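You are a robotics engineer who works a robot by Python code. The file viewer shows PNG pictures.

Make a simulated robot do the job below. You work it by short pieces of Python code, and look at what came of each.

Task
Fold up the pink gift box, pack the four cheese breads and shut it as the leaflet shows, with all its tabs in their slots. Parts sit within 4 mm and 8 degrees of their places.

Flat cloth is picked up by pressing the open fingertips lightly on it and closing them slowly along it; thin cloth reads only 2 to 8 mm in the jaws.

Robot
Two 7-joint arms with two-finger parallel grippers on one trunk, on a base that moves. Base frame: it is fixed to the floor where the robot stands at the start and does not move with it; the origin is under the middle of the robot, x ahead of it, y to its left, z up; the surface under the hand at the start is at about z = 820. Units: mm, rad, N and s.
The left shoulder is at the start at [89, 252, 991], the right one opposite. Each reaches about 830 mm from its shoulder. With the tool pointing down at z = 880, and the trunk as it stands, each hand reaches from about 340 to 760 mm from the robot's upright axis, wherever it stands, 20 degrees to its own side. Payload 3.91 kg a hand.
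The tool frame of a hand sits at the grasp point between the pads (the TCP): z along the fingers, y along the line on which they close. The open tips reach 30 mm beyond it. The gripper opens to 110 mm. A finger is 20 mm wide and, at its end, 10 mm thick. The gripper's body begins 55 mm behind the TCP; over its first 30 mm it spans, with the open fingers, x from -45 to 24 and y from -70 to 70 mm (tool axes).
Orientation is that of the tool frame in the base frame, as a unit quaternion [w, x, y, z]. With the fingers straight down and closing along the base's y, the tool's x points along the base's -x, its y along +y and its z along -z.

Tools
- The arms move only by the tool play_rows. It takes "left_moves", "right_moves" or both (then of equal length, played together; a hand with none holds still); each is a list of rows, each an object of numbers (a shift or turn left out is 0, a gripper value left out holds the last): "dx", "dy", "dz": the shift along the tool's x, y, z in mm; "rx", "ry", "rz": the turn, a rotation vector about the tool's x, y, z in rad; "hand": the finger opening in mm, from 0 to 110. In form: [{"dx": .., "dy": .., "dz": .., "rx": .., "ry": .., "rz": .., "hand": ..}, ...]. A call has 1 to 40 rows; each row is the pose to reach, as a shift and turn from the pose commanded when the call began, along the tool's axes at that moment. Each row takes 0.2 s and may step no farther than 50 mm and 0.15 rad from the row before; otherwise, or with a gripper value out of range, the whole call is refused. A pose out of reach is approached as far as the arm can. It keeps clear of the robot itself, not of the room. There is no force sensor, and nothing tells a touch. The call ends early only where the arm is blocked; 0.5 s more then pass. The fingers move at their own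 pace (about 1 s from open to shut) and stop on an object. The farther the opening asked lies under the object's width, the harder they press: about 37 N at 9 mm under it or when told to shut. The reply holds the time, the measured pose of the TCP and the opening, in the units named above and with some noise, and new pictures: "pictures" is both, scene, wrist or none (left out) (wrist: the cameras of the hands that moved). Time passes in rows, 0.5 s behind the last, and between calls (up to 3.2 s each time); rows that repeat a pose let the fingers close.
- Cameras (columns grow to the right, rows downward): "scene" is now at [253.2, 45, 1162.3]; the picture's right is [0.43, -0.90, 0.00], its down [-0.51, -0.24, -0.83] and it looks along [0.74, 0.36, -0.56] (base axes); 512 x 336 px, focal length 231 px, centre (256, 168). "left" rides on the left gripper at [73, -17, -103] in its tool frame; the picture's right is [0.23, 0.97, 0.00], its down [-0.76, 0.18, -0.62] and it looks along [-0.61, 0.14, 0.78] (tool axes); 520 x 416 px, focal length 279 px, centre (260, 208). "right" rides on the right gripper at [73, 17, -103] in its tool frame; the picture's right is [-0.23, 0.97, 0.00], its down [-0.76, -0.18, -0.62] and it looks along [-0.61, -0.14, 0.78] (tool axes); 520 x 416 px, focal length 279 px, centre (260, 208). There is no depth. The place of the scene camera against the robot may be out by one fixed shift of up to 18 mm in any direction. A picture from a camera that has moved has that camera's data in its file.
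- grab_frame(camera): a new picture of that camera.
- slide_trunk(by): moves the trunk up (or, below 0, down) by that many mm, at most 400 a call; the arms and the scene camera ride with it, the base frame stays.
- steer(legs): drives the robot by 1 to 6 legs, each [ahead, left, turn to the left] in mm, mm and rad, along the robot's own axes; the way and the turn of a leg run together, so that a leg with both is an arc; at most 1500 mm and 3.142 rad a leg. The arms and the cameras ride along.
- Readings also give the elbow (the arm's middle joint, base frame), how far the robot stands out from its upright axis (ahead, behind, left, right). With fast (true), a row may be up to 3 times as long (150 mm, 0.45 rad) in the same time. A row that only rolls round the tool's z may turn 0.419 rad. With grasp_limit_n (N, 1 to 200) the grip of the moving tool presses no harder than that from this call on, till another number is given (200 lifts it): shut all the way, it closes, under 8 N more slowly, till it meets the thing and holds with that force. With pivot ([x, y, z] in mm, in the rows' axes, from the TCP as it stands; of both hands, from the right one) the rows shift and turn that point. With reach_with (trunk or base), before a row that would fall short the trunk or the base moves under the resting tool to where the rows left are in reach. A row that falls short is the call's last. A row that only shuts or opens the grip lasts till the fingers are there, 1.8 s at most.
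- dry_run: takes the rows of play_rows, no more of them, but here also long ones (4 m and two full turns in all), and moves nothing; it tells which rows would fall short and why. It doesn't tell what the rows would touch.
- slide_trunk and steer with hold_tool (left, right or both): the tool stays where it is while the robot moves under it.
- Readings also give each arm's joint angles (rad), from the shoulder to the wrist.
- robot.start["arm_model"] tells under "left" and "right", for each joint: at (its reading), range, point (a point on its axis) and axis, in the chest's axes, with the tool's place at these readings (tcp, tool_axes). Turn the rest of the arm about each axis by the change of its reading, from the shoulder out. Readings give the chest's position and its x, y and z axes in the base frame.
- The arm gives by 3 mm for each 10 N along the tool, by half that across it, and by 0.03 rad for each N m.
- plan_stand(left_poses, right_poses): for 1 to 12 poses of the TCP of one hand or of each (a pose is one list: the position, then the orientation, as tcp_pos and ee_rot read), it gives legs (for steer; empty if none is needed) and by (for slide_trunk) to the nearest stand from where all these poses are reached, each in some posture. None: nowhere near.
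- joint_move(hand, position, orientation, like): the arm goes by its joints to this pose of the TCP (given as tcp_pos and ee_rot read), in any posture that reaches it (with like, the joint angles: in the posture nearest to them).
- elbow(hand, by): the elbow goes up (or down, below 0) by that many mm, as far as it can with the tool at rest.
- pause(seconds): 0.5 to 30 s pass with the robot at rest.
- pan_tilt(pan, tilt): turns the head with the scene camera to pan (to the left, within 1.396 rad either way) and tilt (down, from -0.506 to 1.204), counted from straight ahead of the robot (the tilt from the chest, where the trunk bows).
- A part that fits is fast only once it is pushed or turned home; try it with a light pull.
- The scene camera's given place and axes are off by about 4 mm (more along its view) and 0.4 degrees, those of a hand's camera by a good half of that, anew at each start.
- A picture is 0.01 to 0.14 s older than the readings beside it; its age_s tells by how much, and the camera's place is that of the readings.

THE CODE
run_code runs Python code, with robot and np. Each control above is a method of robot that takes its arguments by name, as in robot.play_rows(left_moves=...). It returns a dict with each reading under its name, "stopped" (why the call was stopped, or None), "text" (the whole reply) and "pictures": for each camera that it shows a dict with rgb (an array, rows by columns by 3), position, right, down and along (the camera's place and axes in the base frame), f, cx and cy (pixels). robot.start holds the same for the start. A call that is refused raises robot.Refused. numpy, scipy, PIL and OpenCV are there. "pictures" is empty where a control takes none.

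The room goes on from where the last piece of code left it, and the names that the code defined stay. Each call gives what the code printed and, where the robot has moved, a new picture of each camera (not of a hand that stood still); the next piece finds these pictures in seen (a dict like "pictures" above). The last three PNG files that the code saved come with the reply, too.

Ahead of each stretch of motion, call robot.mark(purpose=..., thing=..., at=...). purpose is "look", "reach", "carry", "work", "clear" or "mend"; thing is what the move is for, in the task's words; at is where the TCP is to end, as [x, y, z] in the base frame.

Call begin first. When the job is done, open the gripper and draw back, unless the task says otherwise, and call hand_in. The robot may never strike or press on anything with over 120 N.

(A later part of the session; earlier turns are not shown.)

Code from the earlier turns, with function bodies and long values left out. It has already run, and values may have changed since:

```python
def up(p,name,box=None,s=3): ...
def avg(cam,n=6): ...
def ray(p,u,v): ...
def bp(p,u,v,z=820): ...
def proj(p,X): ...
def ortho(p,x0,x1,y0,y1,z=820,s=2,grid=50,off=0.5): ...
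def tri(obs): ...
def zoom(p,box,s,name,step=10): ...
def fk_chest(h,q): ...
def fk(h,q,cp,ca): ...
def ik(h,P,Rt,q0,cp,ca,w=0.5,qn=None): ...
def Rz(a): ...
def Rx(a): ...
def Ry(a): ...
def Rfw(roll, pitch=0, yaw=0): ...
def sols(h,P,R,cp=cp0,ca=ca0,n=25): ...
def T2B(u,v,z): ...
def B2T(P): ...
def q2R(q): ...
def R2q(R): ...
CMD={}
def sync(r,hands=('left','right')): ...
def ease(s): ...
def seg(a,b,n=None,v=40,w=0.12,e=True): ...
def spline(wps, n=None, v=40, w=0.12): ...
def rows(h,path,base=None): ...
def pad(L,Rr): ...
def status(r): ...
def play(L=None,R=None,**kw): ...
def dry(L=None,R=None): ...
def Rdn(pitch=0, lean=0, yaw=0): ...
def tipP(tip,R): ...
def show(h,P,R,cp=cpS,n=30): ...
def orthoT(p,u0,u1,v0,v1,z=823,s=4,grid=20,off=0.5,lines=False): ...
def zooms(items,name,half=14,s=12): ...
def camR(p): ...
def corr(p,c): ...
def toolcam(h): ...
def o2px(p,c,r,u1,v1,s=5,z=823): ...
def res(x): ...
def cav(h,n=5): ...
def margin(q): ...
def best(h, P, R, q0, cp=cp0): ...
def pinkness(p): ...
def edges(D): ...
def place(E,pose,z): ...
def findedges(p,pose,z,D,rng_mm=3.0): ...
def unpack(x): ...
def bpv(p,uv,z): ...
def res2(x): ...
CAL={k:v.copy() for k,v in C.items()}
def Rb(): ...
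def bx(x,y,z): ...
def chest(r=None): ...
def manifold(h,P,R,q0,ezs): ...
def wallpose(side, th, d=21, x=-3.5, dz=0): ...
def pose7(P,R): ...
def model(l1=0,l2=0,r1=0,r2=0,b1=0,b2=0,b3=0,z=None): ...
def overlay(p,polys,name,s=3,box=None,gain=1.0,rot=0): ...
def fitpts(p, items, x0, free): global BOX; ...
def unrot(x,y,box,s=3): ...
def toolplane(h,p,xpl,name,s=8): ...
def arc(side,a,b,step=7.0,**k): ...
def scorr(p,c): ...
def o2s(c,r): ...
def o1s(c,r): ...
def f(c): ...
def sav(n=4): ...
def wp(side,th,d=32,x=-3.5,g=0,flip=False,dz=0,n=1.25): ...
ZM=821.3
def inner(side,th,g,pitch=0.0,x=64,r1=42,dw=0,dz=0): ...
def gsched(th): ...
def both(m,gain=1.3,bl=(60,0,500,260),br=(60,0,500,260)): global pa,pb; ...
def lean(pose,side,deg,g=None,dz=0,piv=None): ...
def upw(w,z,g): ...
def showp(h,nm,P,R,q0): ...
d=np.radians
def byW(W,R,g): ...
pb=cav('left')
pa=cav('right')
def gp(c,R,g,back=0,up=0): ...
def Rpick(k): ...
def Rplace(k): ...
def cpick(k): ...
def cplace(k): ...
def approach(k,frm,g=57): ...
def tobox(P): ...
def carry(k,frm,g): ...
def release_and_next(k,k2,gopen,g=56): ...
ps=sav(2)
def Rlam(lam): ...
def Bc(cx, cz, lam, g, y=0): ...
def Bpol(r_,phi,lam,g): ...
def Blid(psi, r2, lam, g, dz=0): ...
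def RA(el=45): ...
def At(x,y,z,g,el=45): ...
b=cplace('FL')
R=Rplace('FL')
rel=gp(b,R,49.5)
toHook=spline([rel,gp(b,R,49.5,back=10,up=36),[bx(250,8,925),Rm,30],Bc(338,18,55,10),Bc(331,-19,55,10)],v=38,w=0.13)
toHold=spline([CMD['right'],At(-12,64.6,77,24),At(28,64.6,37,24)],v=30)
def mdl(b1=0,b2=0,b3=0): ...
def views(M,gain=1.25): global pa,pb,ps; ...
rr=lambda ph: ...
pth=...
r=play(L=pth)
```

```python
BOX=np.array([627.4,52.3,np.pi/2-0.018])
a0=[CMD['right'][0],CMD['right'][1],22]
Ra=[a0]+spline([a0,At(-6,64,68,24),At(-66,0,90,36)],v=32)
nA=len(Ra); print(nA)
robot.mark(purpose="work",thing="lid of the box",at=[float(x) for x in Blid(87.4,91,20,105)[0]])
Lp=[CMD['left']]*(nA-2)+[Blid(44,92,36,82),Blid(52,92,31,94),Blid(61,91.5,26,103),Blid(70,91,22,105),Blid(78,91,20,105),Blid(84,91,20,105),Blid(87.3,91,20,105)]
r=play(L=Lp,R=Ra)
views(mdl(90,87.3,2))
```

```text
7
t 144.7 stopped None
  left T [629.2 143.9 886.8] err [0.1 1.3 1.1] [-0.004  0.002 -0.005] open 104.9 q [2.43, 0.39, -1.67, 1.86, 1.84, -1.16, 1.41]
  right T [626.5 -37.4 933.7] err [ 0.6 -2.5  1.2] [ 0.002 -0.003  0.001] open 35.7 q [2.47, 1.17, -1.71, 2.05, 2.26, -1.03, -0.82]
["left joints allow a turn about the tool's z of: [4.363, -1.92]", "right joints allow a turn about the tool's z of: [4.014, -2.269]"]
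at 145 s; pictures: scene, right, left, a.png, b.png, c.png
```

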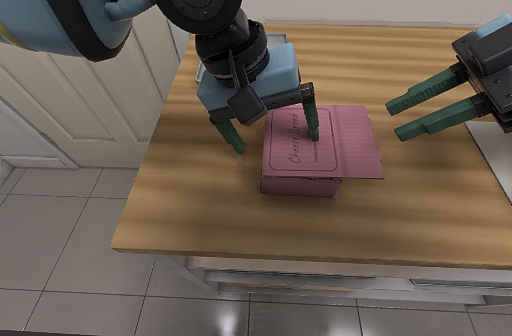

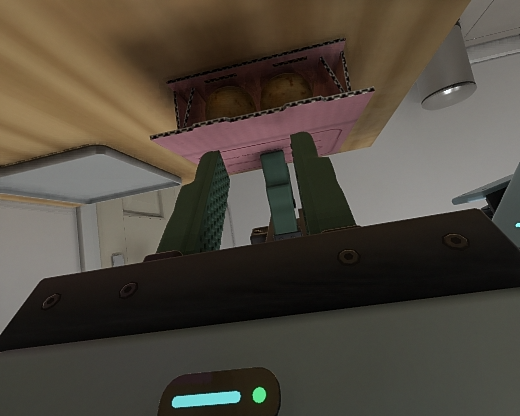

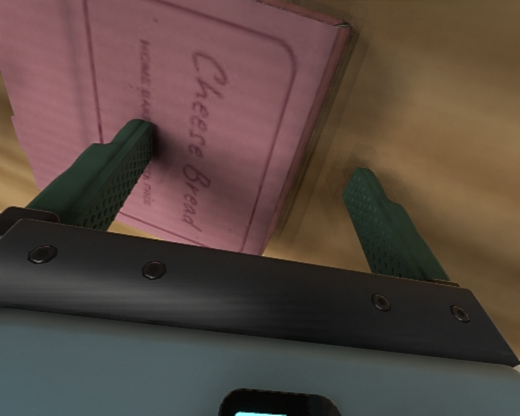

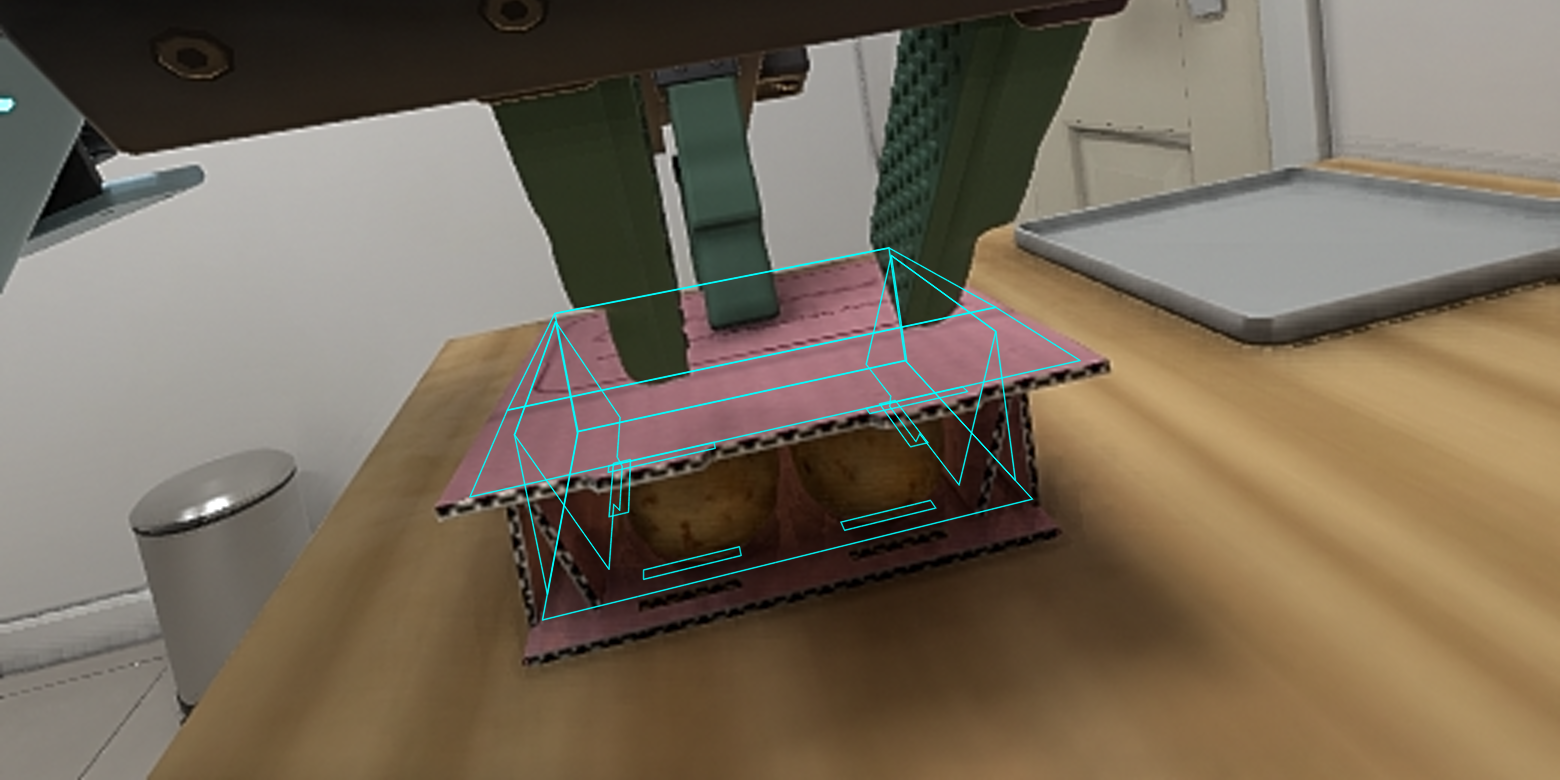

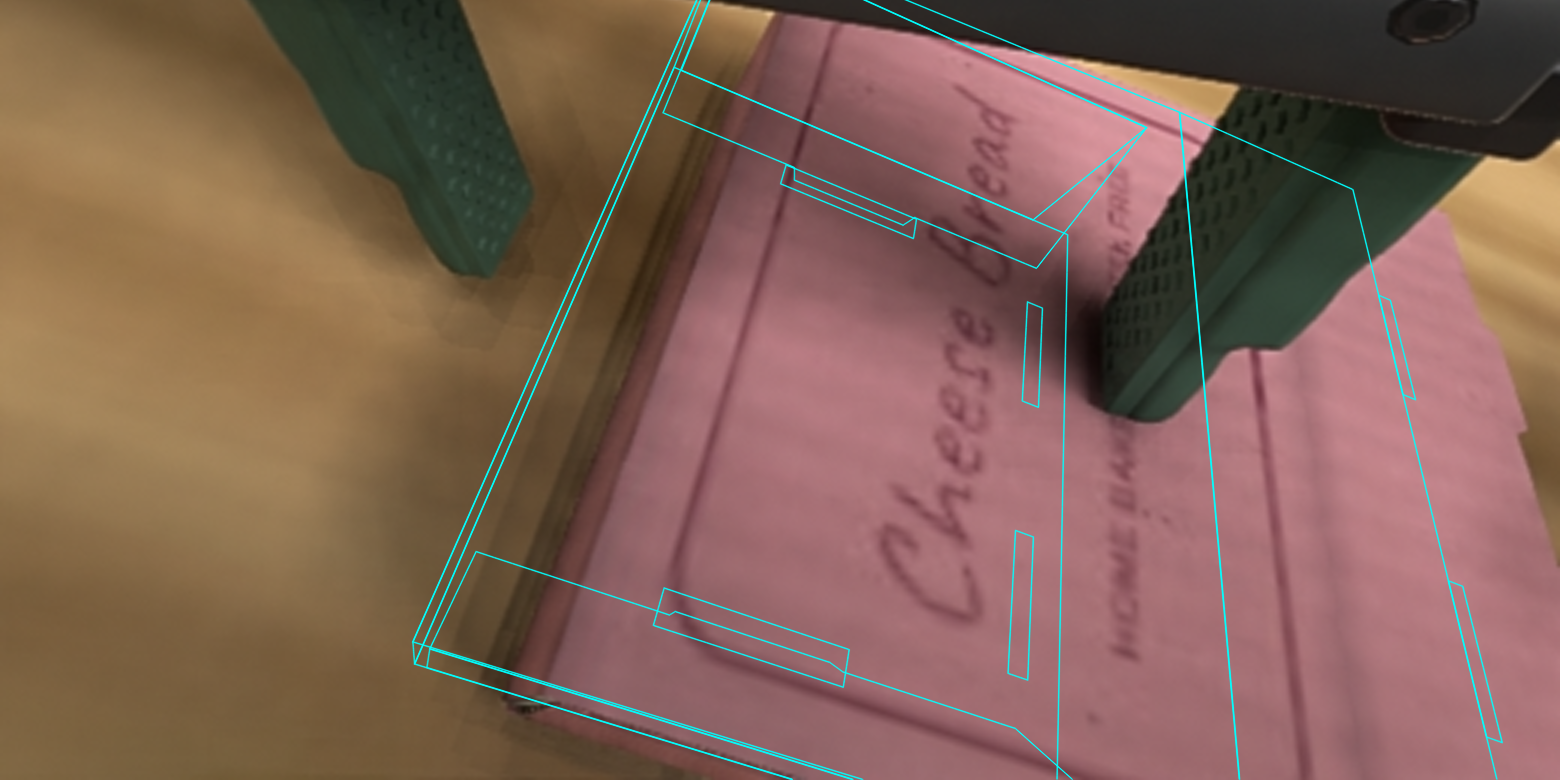

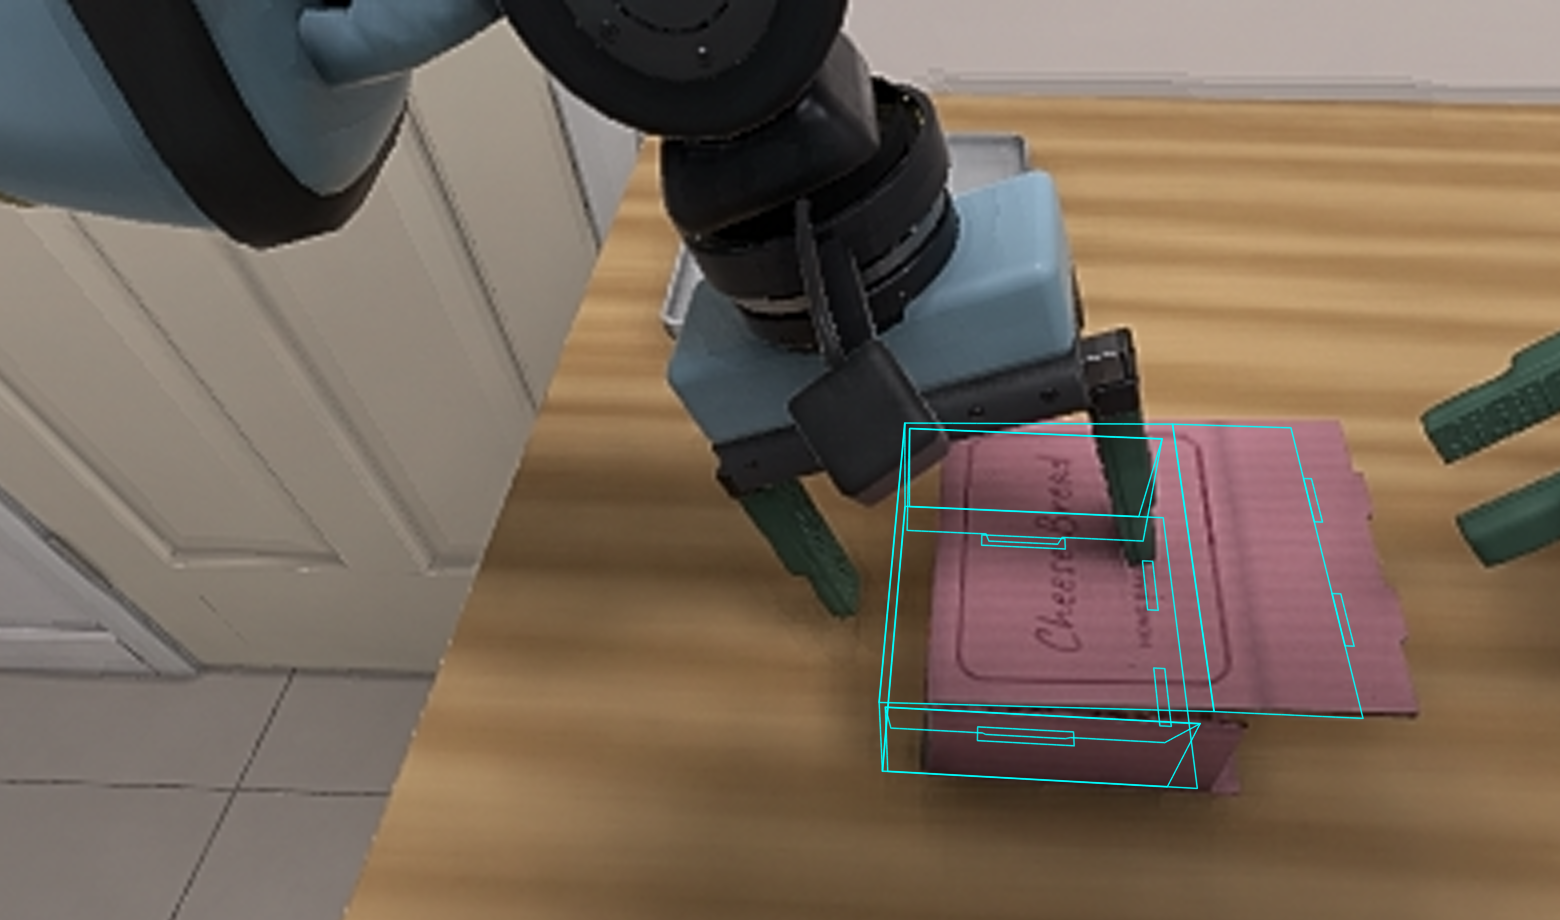

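```python
FB=(0,0,520,260)
def sc(x,y): return np.array([30+x/4,y/4])
it=[(0,1,unrot(527,660,FB),pa),(0,0,unrot(1058,531,FB),pa),(11,2,unrot(439,513,FB),pa),(11,3,unrot(1108,367,FB),pa),
    (0,1,sc(1240,793),ps),(11,2,sc(1417,714),ps),(11,3,sc(1340,423),ps),(10,1,sc(926,704),ps),(0,2,sc(923,770),ps),(10,1,unrot(540,700,FB),pb),(0,2,unrot(506,700,FB),pb)]
x0=dict(u=627,v=36,yaw=BOX[2],l1=90,l2=158.3,r1=90,r2=158.3,z=821.3,b1=90,b2=87,b3=2)
res_,e=fitpts(pa,it,x0,['u','v','yaw','b1','b2','b3']); print(res_,e)
BOX=np.array([res_['u'],res_['v'],res_['yaw']])
M=mdl(res_['b1'],res_['b2'],res_['b3'])
overlay(pa,M,'a.png',rot=2,s=5,box=(130,20,400,200),gain=1.4); overlay(pb,M,'b.png',rot=2,s=3,box=FB,gain=1.2); overlay(ps,M,'c.png',s=7,box=(220,90,420,210))
```

```text
{'u': 625.543, 'v': 36.63, 'yaw': 1.55, 'b1': 90.263, 'b2': 83.387, 'b3': 8.071} [-0.4 -1.   1.2  0.2  0.  -0.5  0.   0.8  0.1  0.4  0.7  0.9 -1.  -0.1  0.1  1.1  0.1  1.6 -0.4  1.5  0.3 -0.6]
at 145 s; pictures: a.png, b.png, c.png
```

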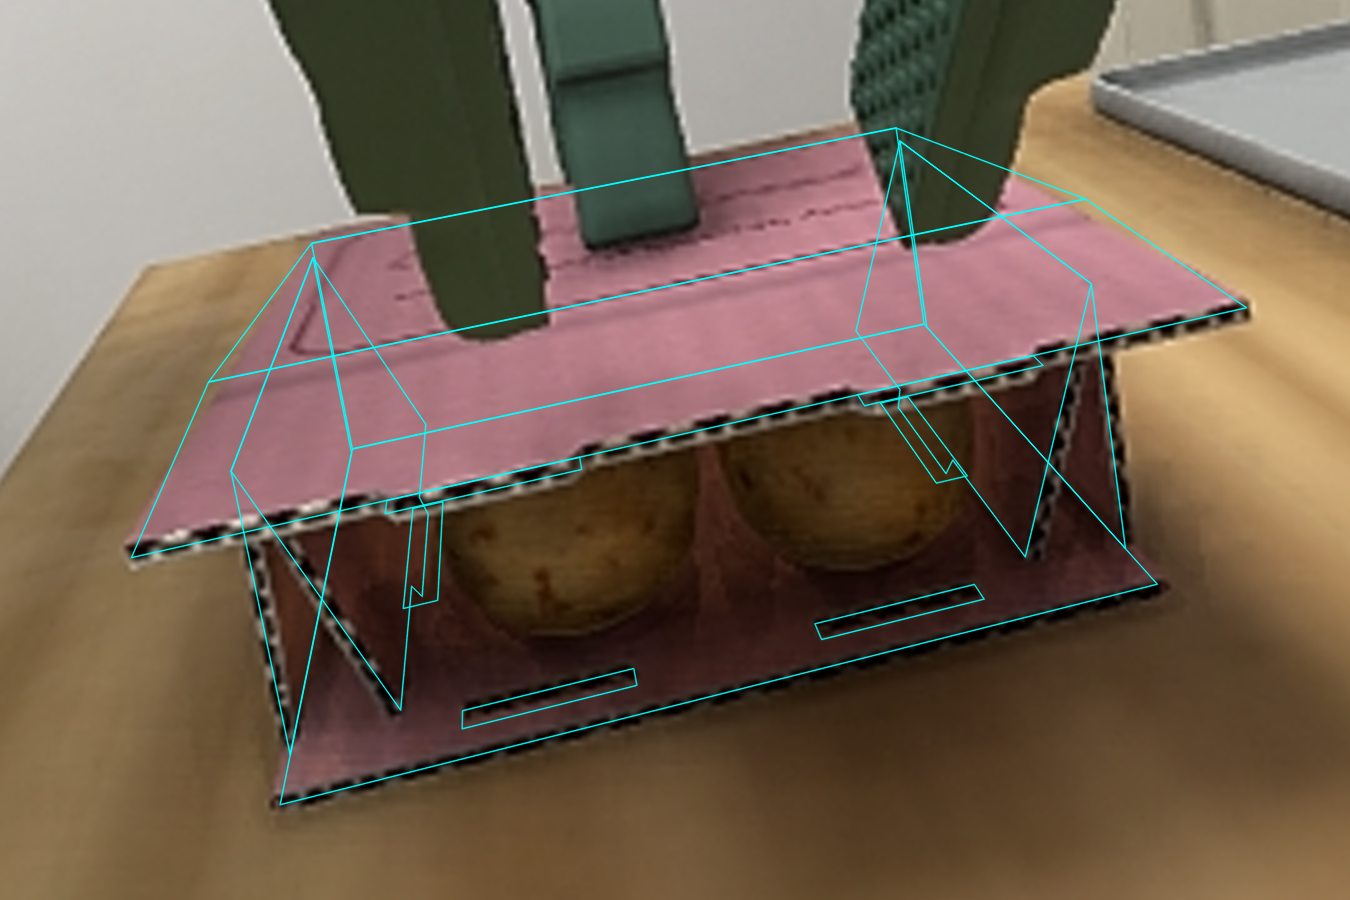

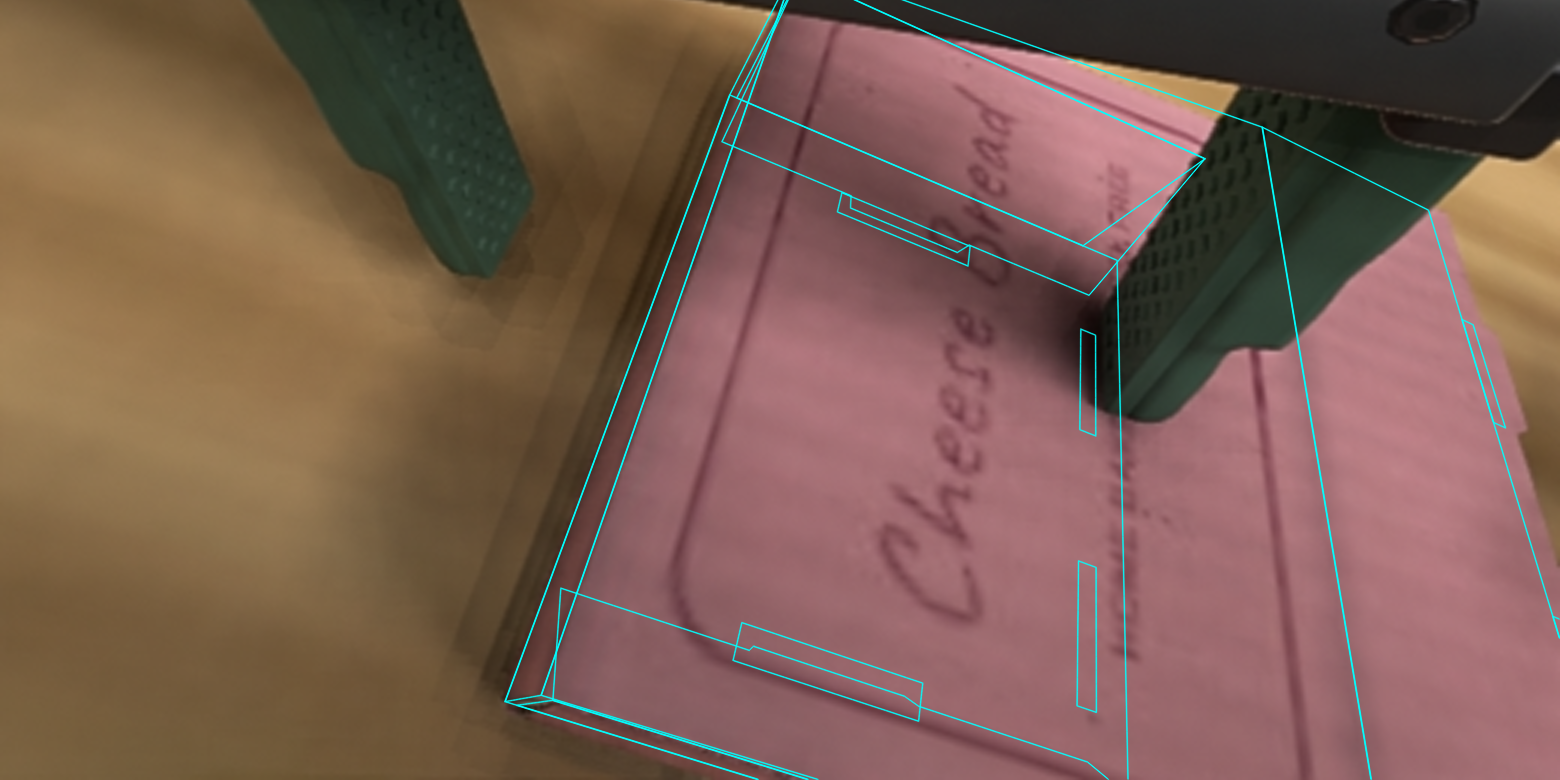

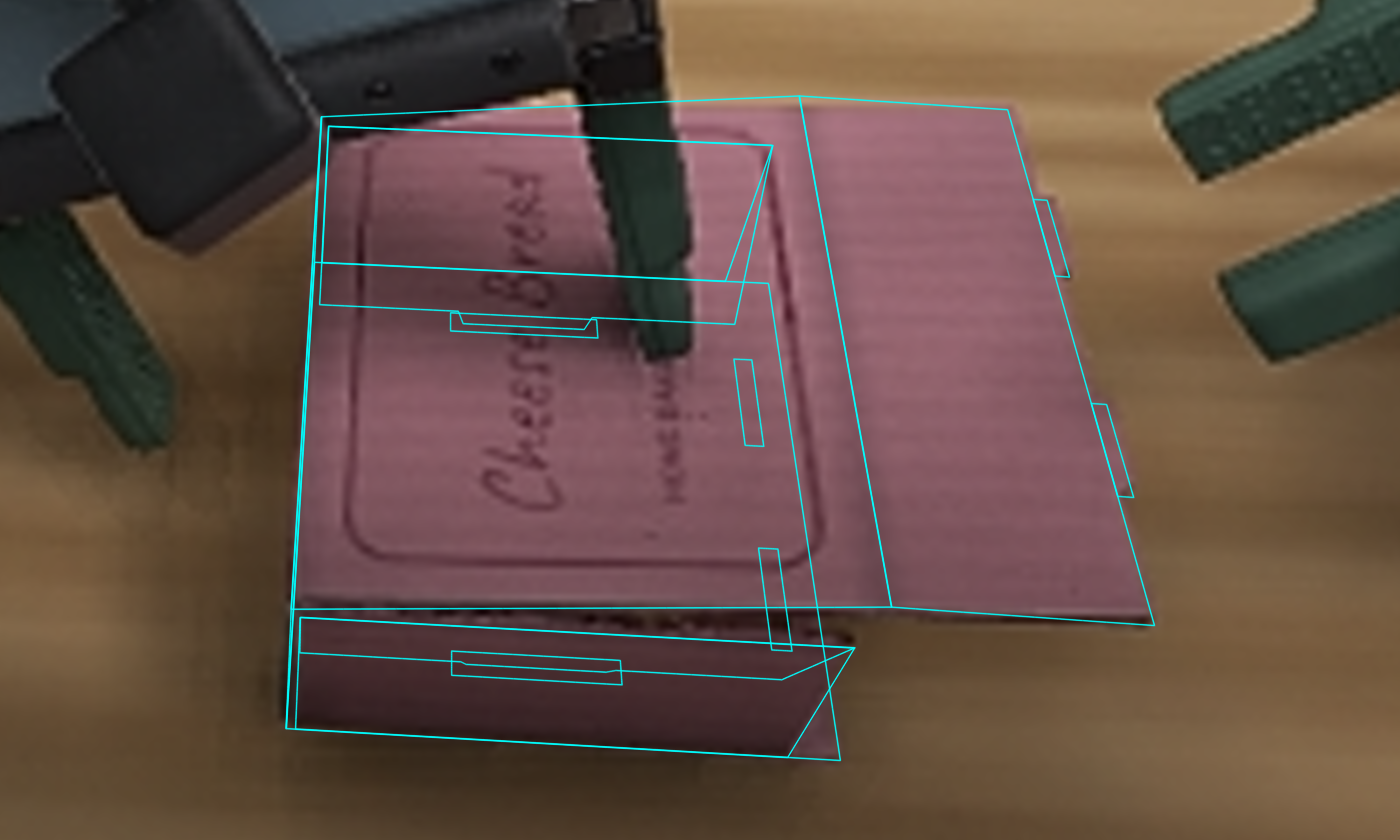

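```python
def Brear(lam,g,xr=118.8,zr=26,y=-1.0):
    R=Rlam(lam); E=bx(xr,y,ZM+zr); return [E-(g/2)*R[:,1]-30*R[:,2],R,g]
def Bfront(xf,zf,lam,g,y=-1.0):
    R=Rlam(lam); E=bx(xf,y,ZM+zf); return [E+(g/2)*R[:,1]-30*R[:,2],R,g]
P,R,g=CMD['left']; print(tobox(P+30*R[:,2]-g/2*R[:,1])-[0,0,ZM])
def Aflap(beta,zk,r=43,off=0,g=36):
    b=d(beta); e=np.array([-np.cos(b),-np.sin(b)]); n=np.array([-np.sin(b),np.cos(b)]); t=np.array([.7071,.7071]); K=np.array([8.6,zk])
    T=K+r*e+(1.25+off)*n+9.65*t if beta<=45 else K+(r-19.3)*e+(1.25+off)*n-9.65*t
    return At(T[0],0,T[1],g)
Lp=[Bfront(46.5+0.5*s,54-2*s,20-s,105-29.5*s) for s in np.linspace(0,1,7)[1:]]+[Brear(18,75.5)]
print(tobox(Lp[-2][0]).round(1),tobox(Lp[-1][0]).round(1))
robot.mark(purpose="reach",thing="front flap of the box",at=[float(x) for x in Aflap(0,50,off=6)[0]])
Ra=seg(CMD['right'],Aflap(0,50,off=9),n=7)
r=play(L=Lp,R=Ra)
def views2(M):
    global pa,pb,ps
    pa=cav('right'); pb=cav('left'); ps=sav()
    overlay(pa,M,'a.png',rot=2,s=4,box=(70,20,450,260),gain=1.5); overlay(pb,M,'b.png',rot=2,s=3,box=FB,gain=1.2); overlay(ps,M,'c.png',s=7,box=(220,90,420,210))
views2(mdl(90,90,2))
```

```text
[46.39903839 -1.44491335 54.1214801 ]
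[ 92.5  -1.  889.4] [ 92.2  -1.  887.5]
t 146.6 stopped None
  left T [626.6 130.2 887.3] err [-1.8  1.4 -0.2] [ 0.002  0.001 -0.003] open 78.5 q [2.45, 0.33, -1.66, 1.82, 1.85, -1.19, 1.44]
  right T [624.1 -12.7 911.6] err [-0.4 -0.5  2. ] [ 0.002 -0.003  0.003] open 35.7 q [2.48, 1.12, -1.78, 2.08, 2.23, -0.93, -0.78]
["left joints allow a turn about the tool's z of: [4.363, -1.92]", "right joints allow a turn about the tool's z of: [4.014, -2.269]"]
at 147 s; pictures: scene, right, left, a.png, b.png, c.png
```

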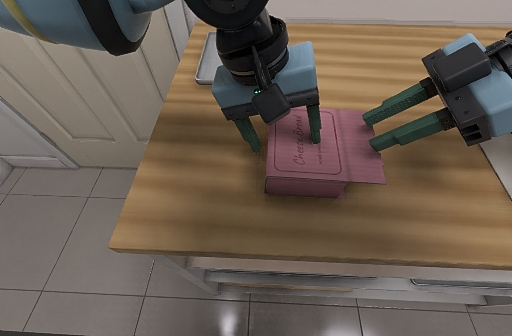

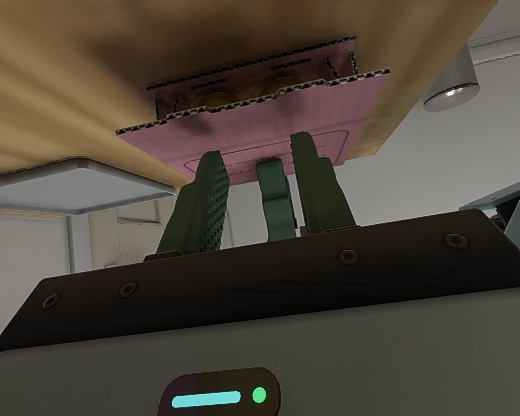

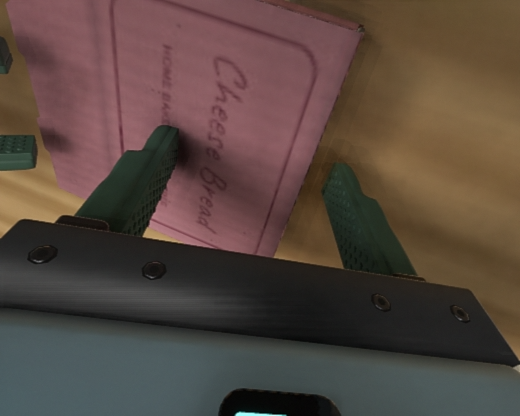

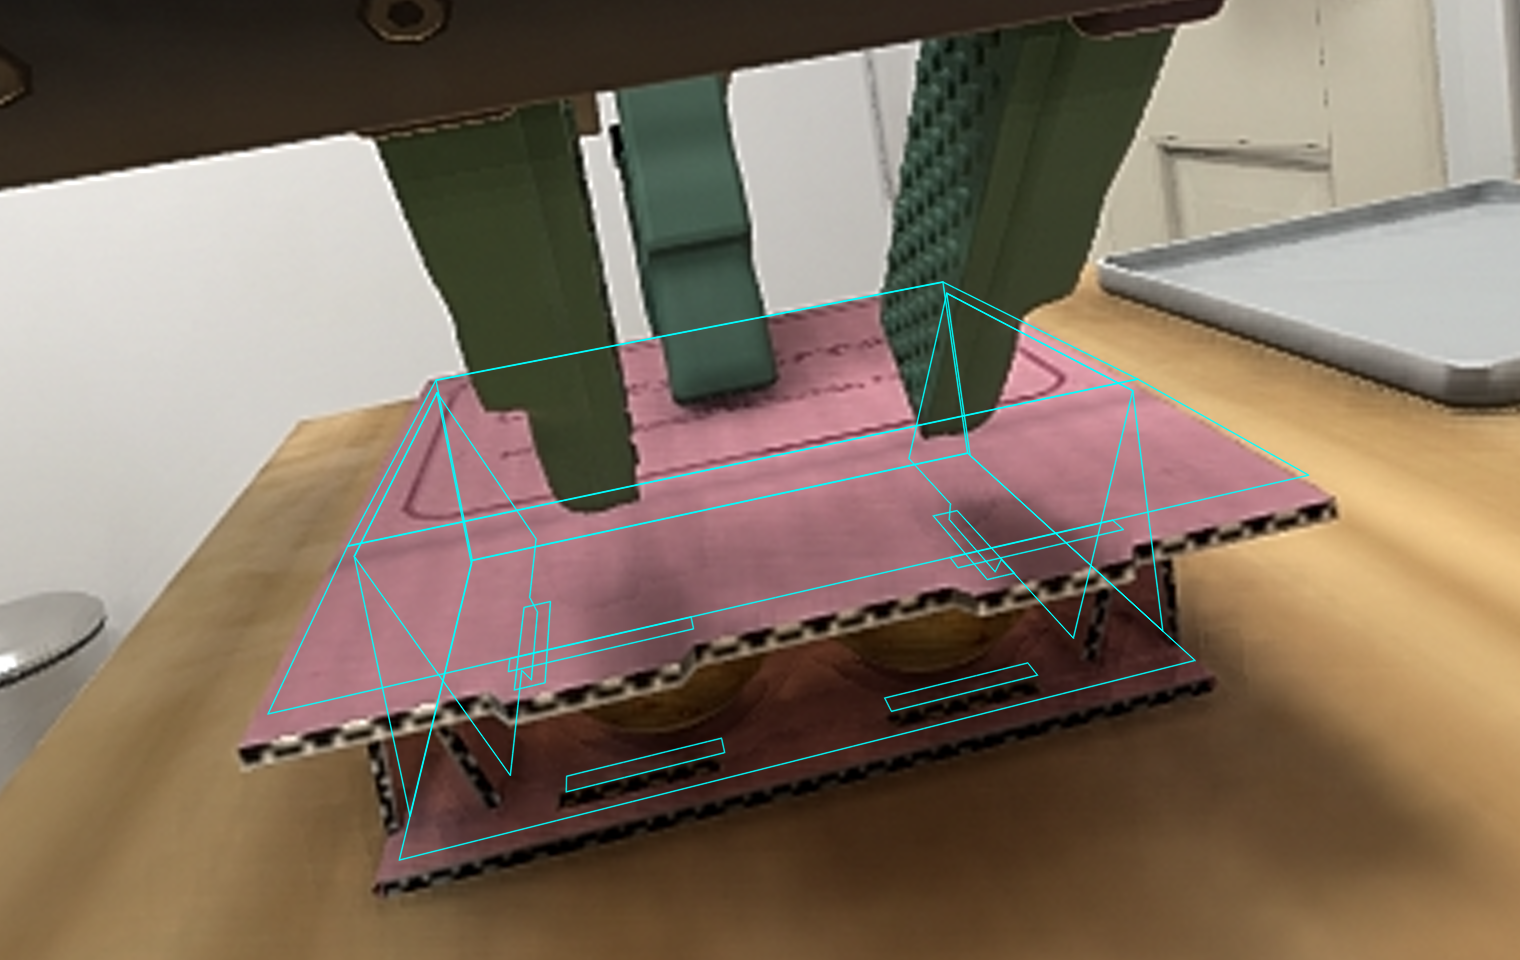

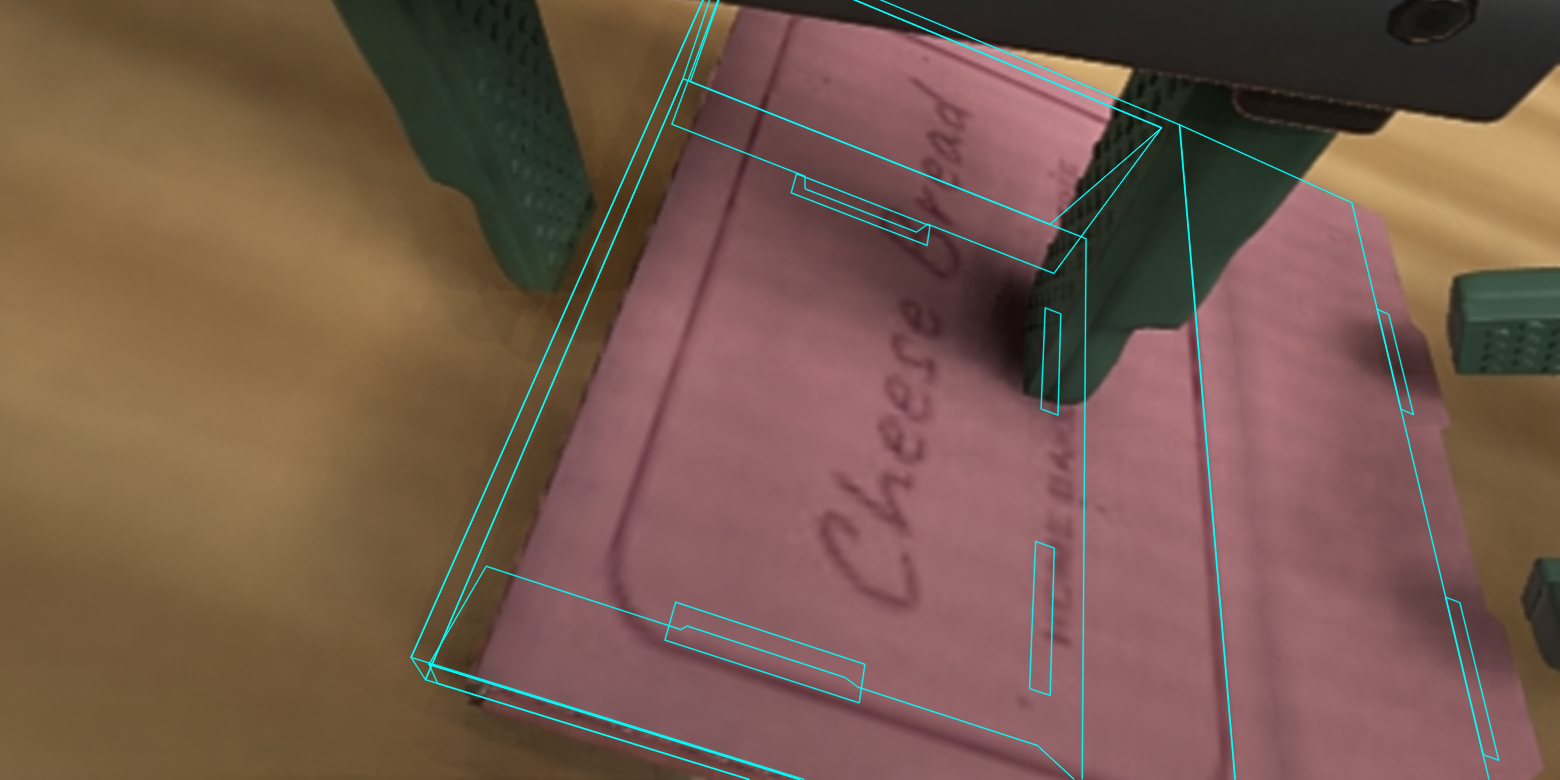

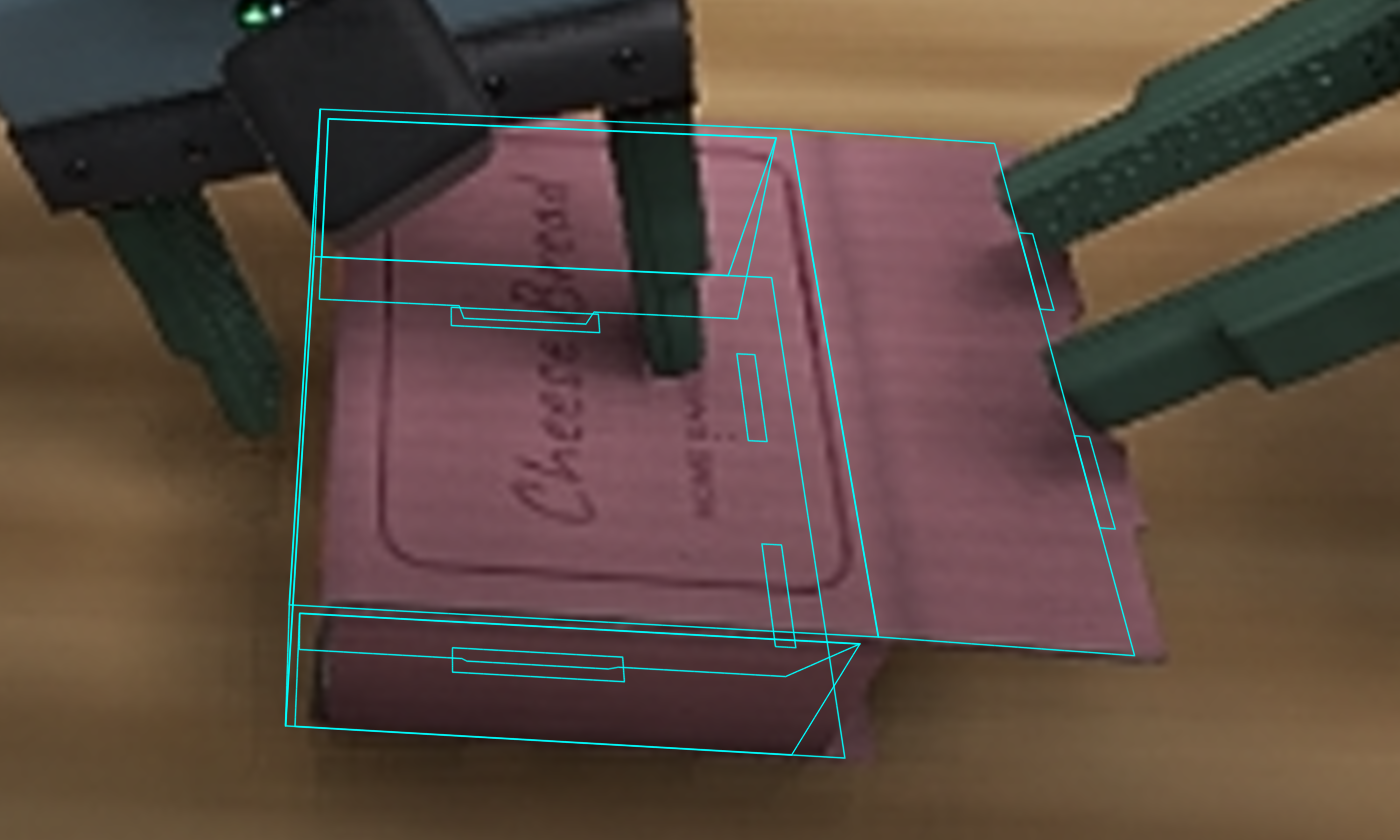

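```python
pa=cav('right'); pb=cav('left'); ps=sav()
AB=(70,20,450,260)
def sc7(x,y): return np.array([220+x/7,90+y/7])
it=[(0,1,unrot(378,890,AB,4),pa),(0,0,unrot(1213,683,AB,4),pa),(11,2,unrot(240,758,AB,4),pa),(11,3,unrot(1335,508,AB,4),pa),
    (0,1,sc7(874,762),ps),(11,2,sc7(1165,658),ps),(10,1,sc7(322,606),ps),(10,1,unrot(478,692,FB),pb)]
res_,e=fitpts(pa,it,dict(x0,v=30,b2=90),['u','v','yaw','b3']); print(res_,e)
BOX=np.array([res_['u'],res_['v'],res_['yaw']])
overlay(pb,mdl(90,90,res_['b3']),'b.png',rot=2,s=3,box=FB,gain=1.2)
toolplane('left',pb,9.6,'a.png')
tc=corr(toolcam('left'),CAL['left'])
for g in(75.5,78.5): print(g,[ (np.array([520,260])-proj(tc,[9.6,s*(g/2+1),30]))*3 for s in(1,-1)])
P=np.array(r['left_tcp_pos']); R=q2R(r['left_ee_rot'])
for s in(1,-1): print((tobox(P+30*R[:,2]+s*78.5/2*R[:,1])-[0,0,ZM]).round(1))
```

```text
{'u': 624.16, 'v': 28.993, 'yaw': 1.55, 'b3': 3.239} [-1.2 -1.5 -0.  -0.4  0.1 -0.9 -0.9  1.   1.3  0.5  1.6  1.2  1.1  0.9  2.1  0.7]
75.5 [array([566.39547717, 294.93071479]), array([1011.30572647,  391.46225091])]
78.5 [array([558.44776429, 293.20631097]), array([1020.63687025,  393.48681574])]
[129.4  -0.4  25.4]
[54.7 -0.2 49.5]
at 147 s; pictures: b.png, a.png
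```

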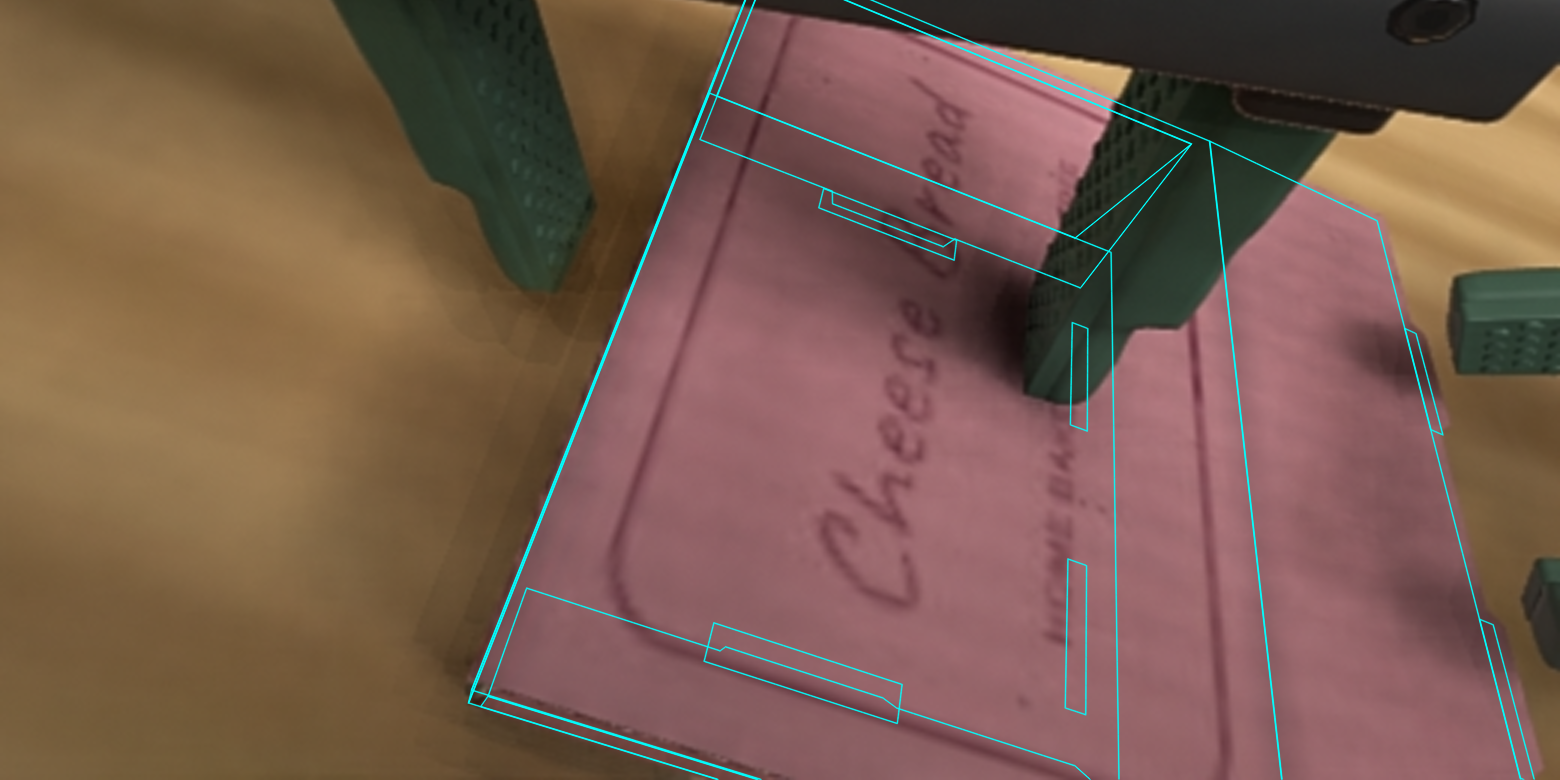

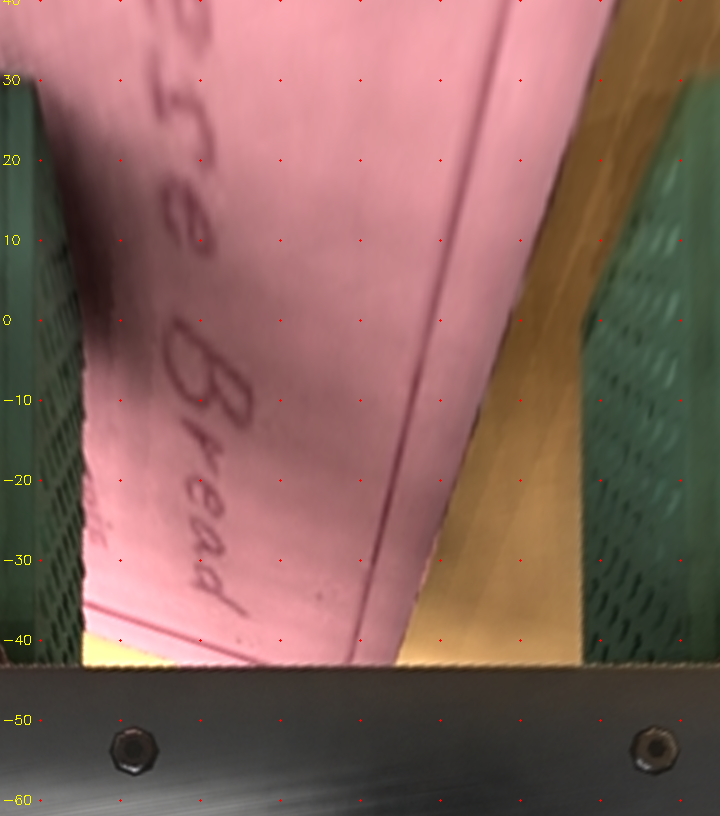

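```python
robot.mark(purpose="work",thing="front flap of the box",at=[float(x) for x in Aflap(90,48.8)[0]])
Ra=[Aflap(0,49,off=4),Aflap(6,48.8),Aflap(16,48.8),Aflap(26,48.8),Aflap(36,48.8),Aflap(45,49),Aflap(51,50),Aflap(57,51.3),Aflap(63,52.5),Aflap(68,53.3),Aflap(72,53.5)]
Bend=Brear(21,75.5,xr=118.6,zr=26,y=-0.5)
Lp=[CMD['left']]*5+seg(CMD['left'],Bend,n=4)+[Bend]*2
r=play(L=Lp,R=Ra)
views2(mdl(90,87.6,74.4))
P=np.array(r['left_tcp_pos']); R=q2R(r['left_ee_rot'])
for s in(1,-1): print((tobox(P+30*R[:,2]+s*r['left_opening']/2*R[:,1])-[0,0,ZM]).round(1))
```

```text
t 149.1 stopped None
  left T [626.5 125.8 888.5] err [-0.1  2.8 -0.3] [ 0.015 -0.002  0.003] open 76.6 q [2.44, 0.34, -1.65, 1.83, 1.84, -1.16, 1.44]
  right T [624.1  -3.9 868.1] err [ 0.6 -5.   1.1] [-0.004 -0.003 -0.003] open 35.8 q [2.39, 1.1, -1.8, 2.1, 2.14, -0.84, -0.78]
["left joints allow a turn about the tool's z of: [4.363, -1.92]", "right joints allow a turn about the tool's z of: [3.665, -2.269]"]
[122.5  -0.3  25.9]
[50.6 -0.5 52.2]
at 149 s; pictures: scene, right, left, a.png, b.png, c.png
```

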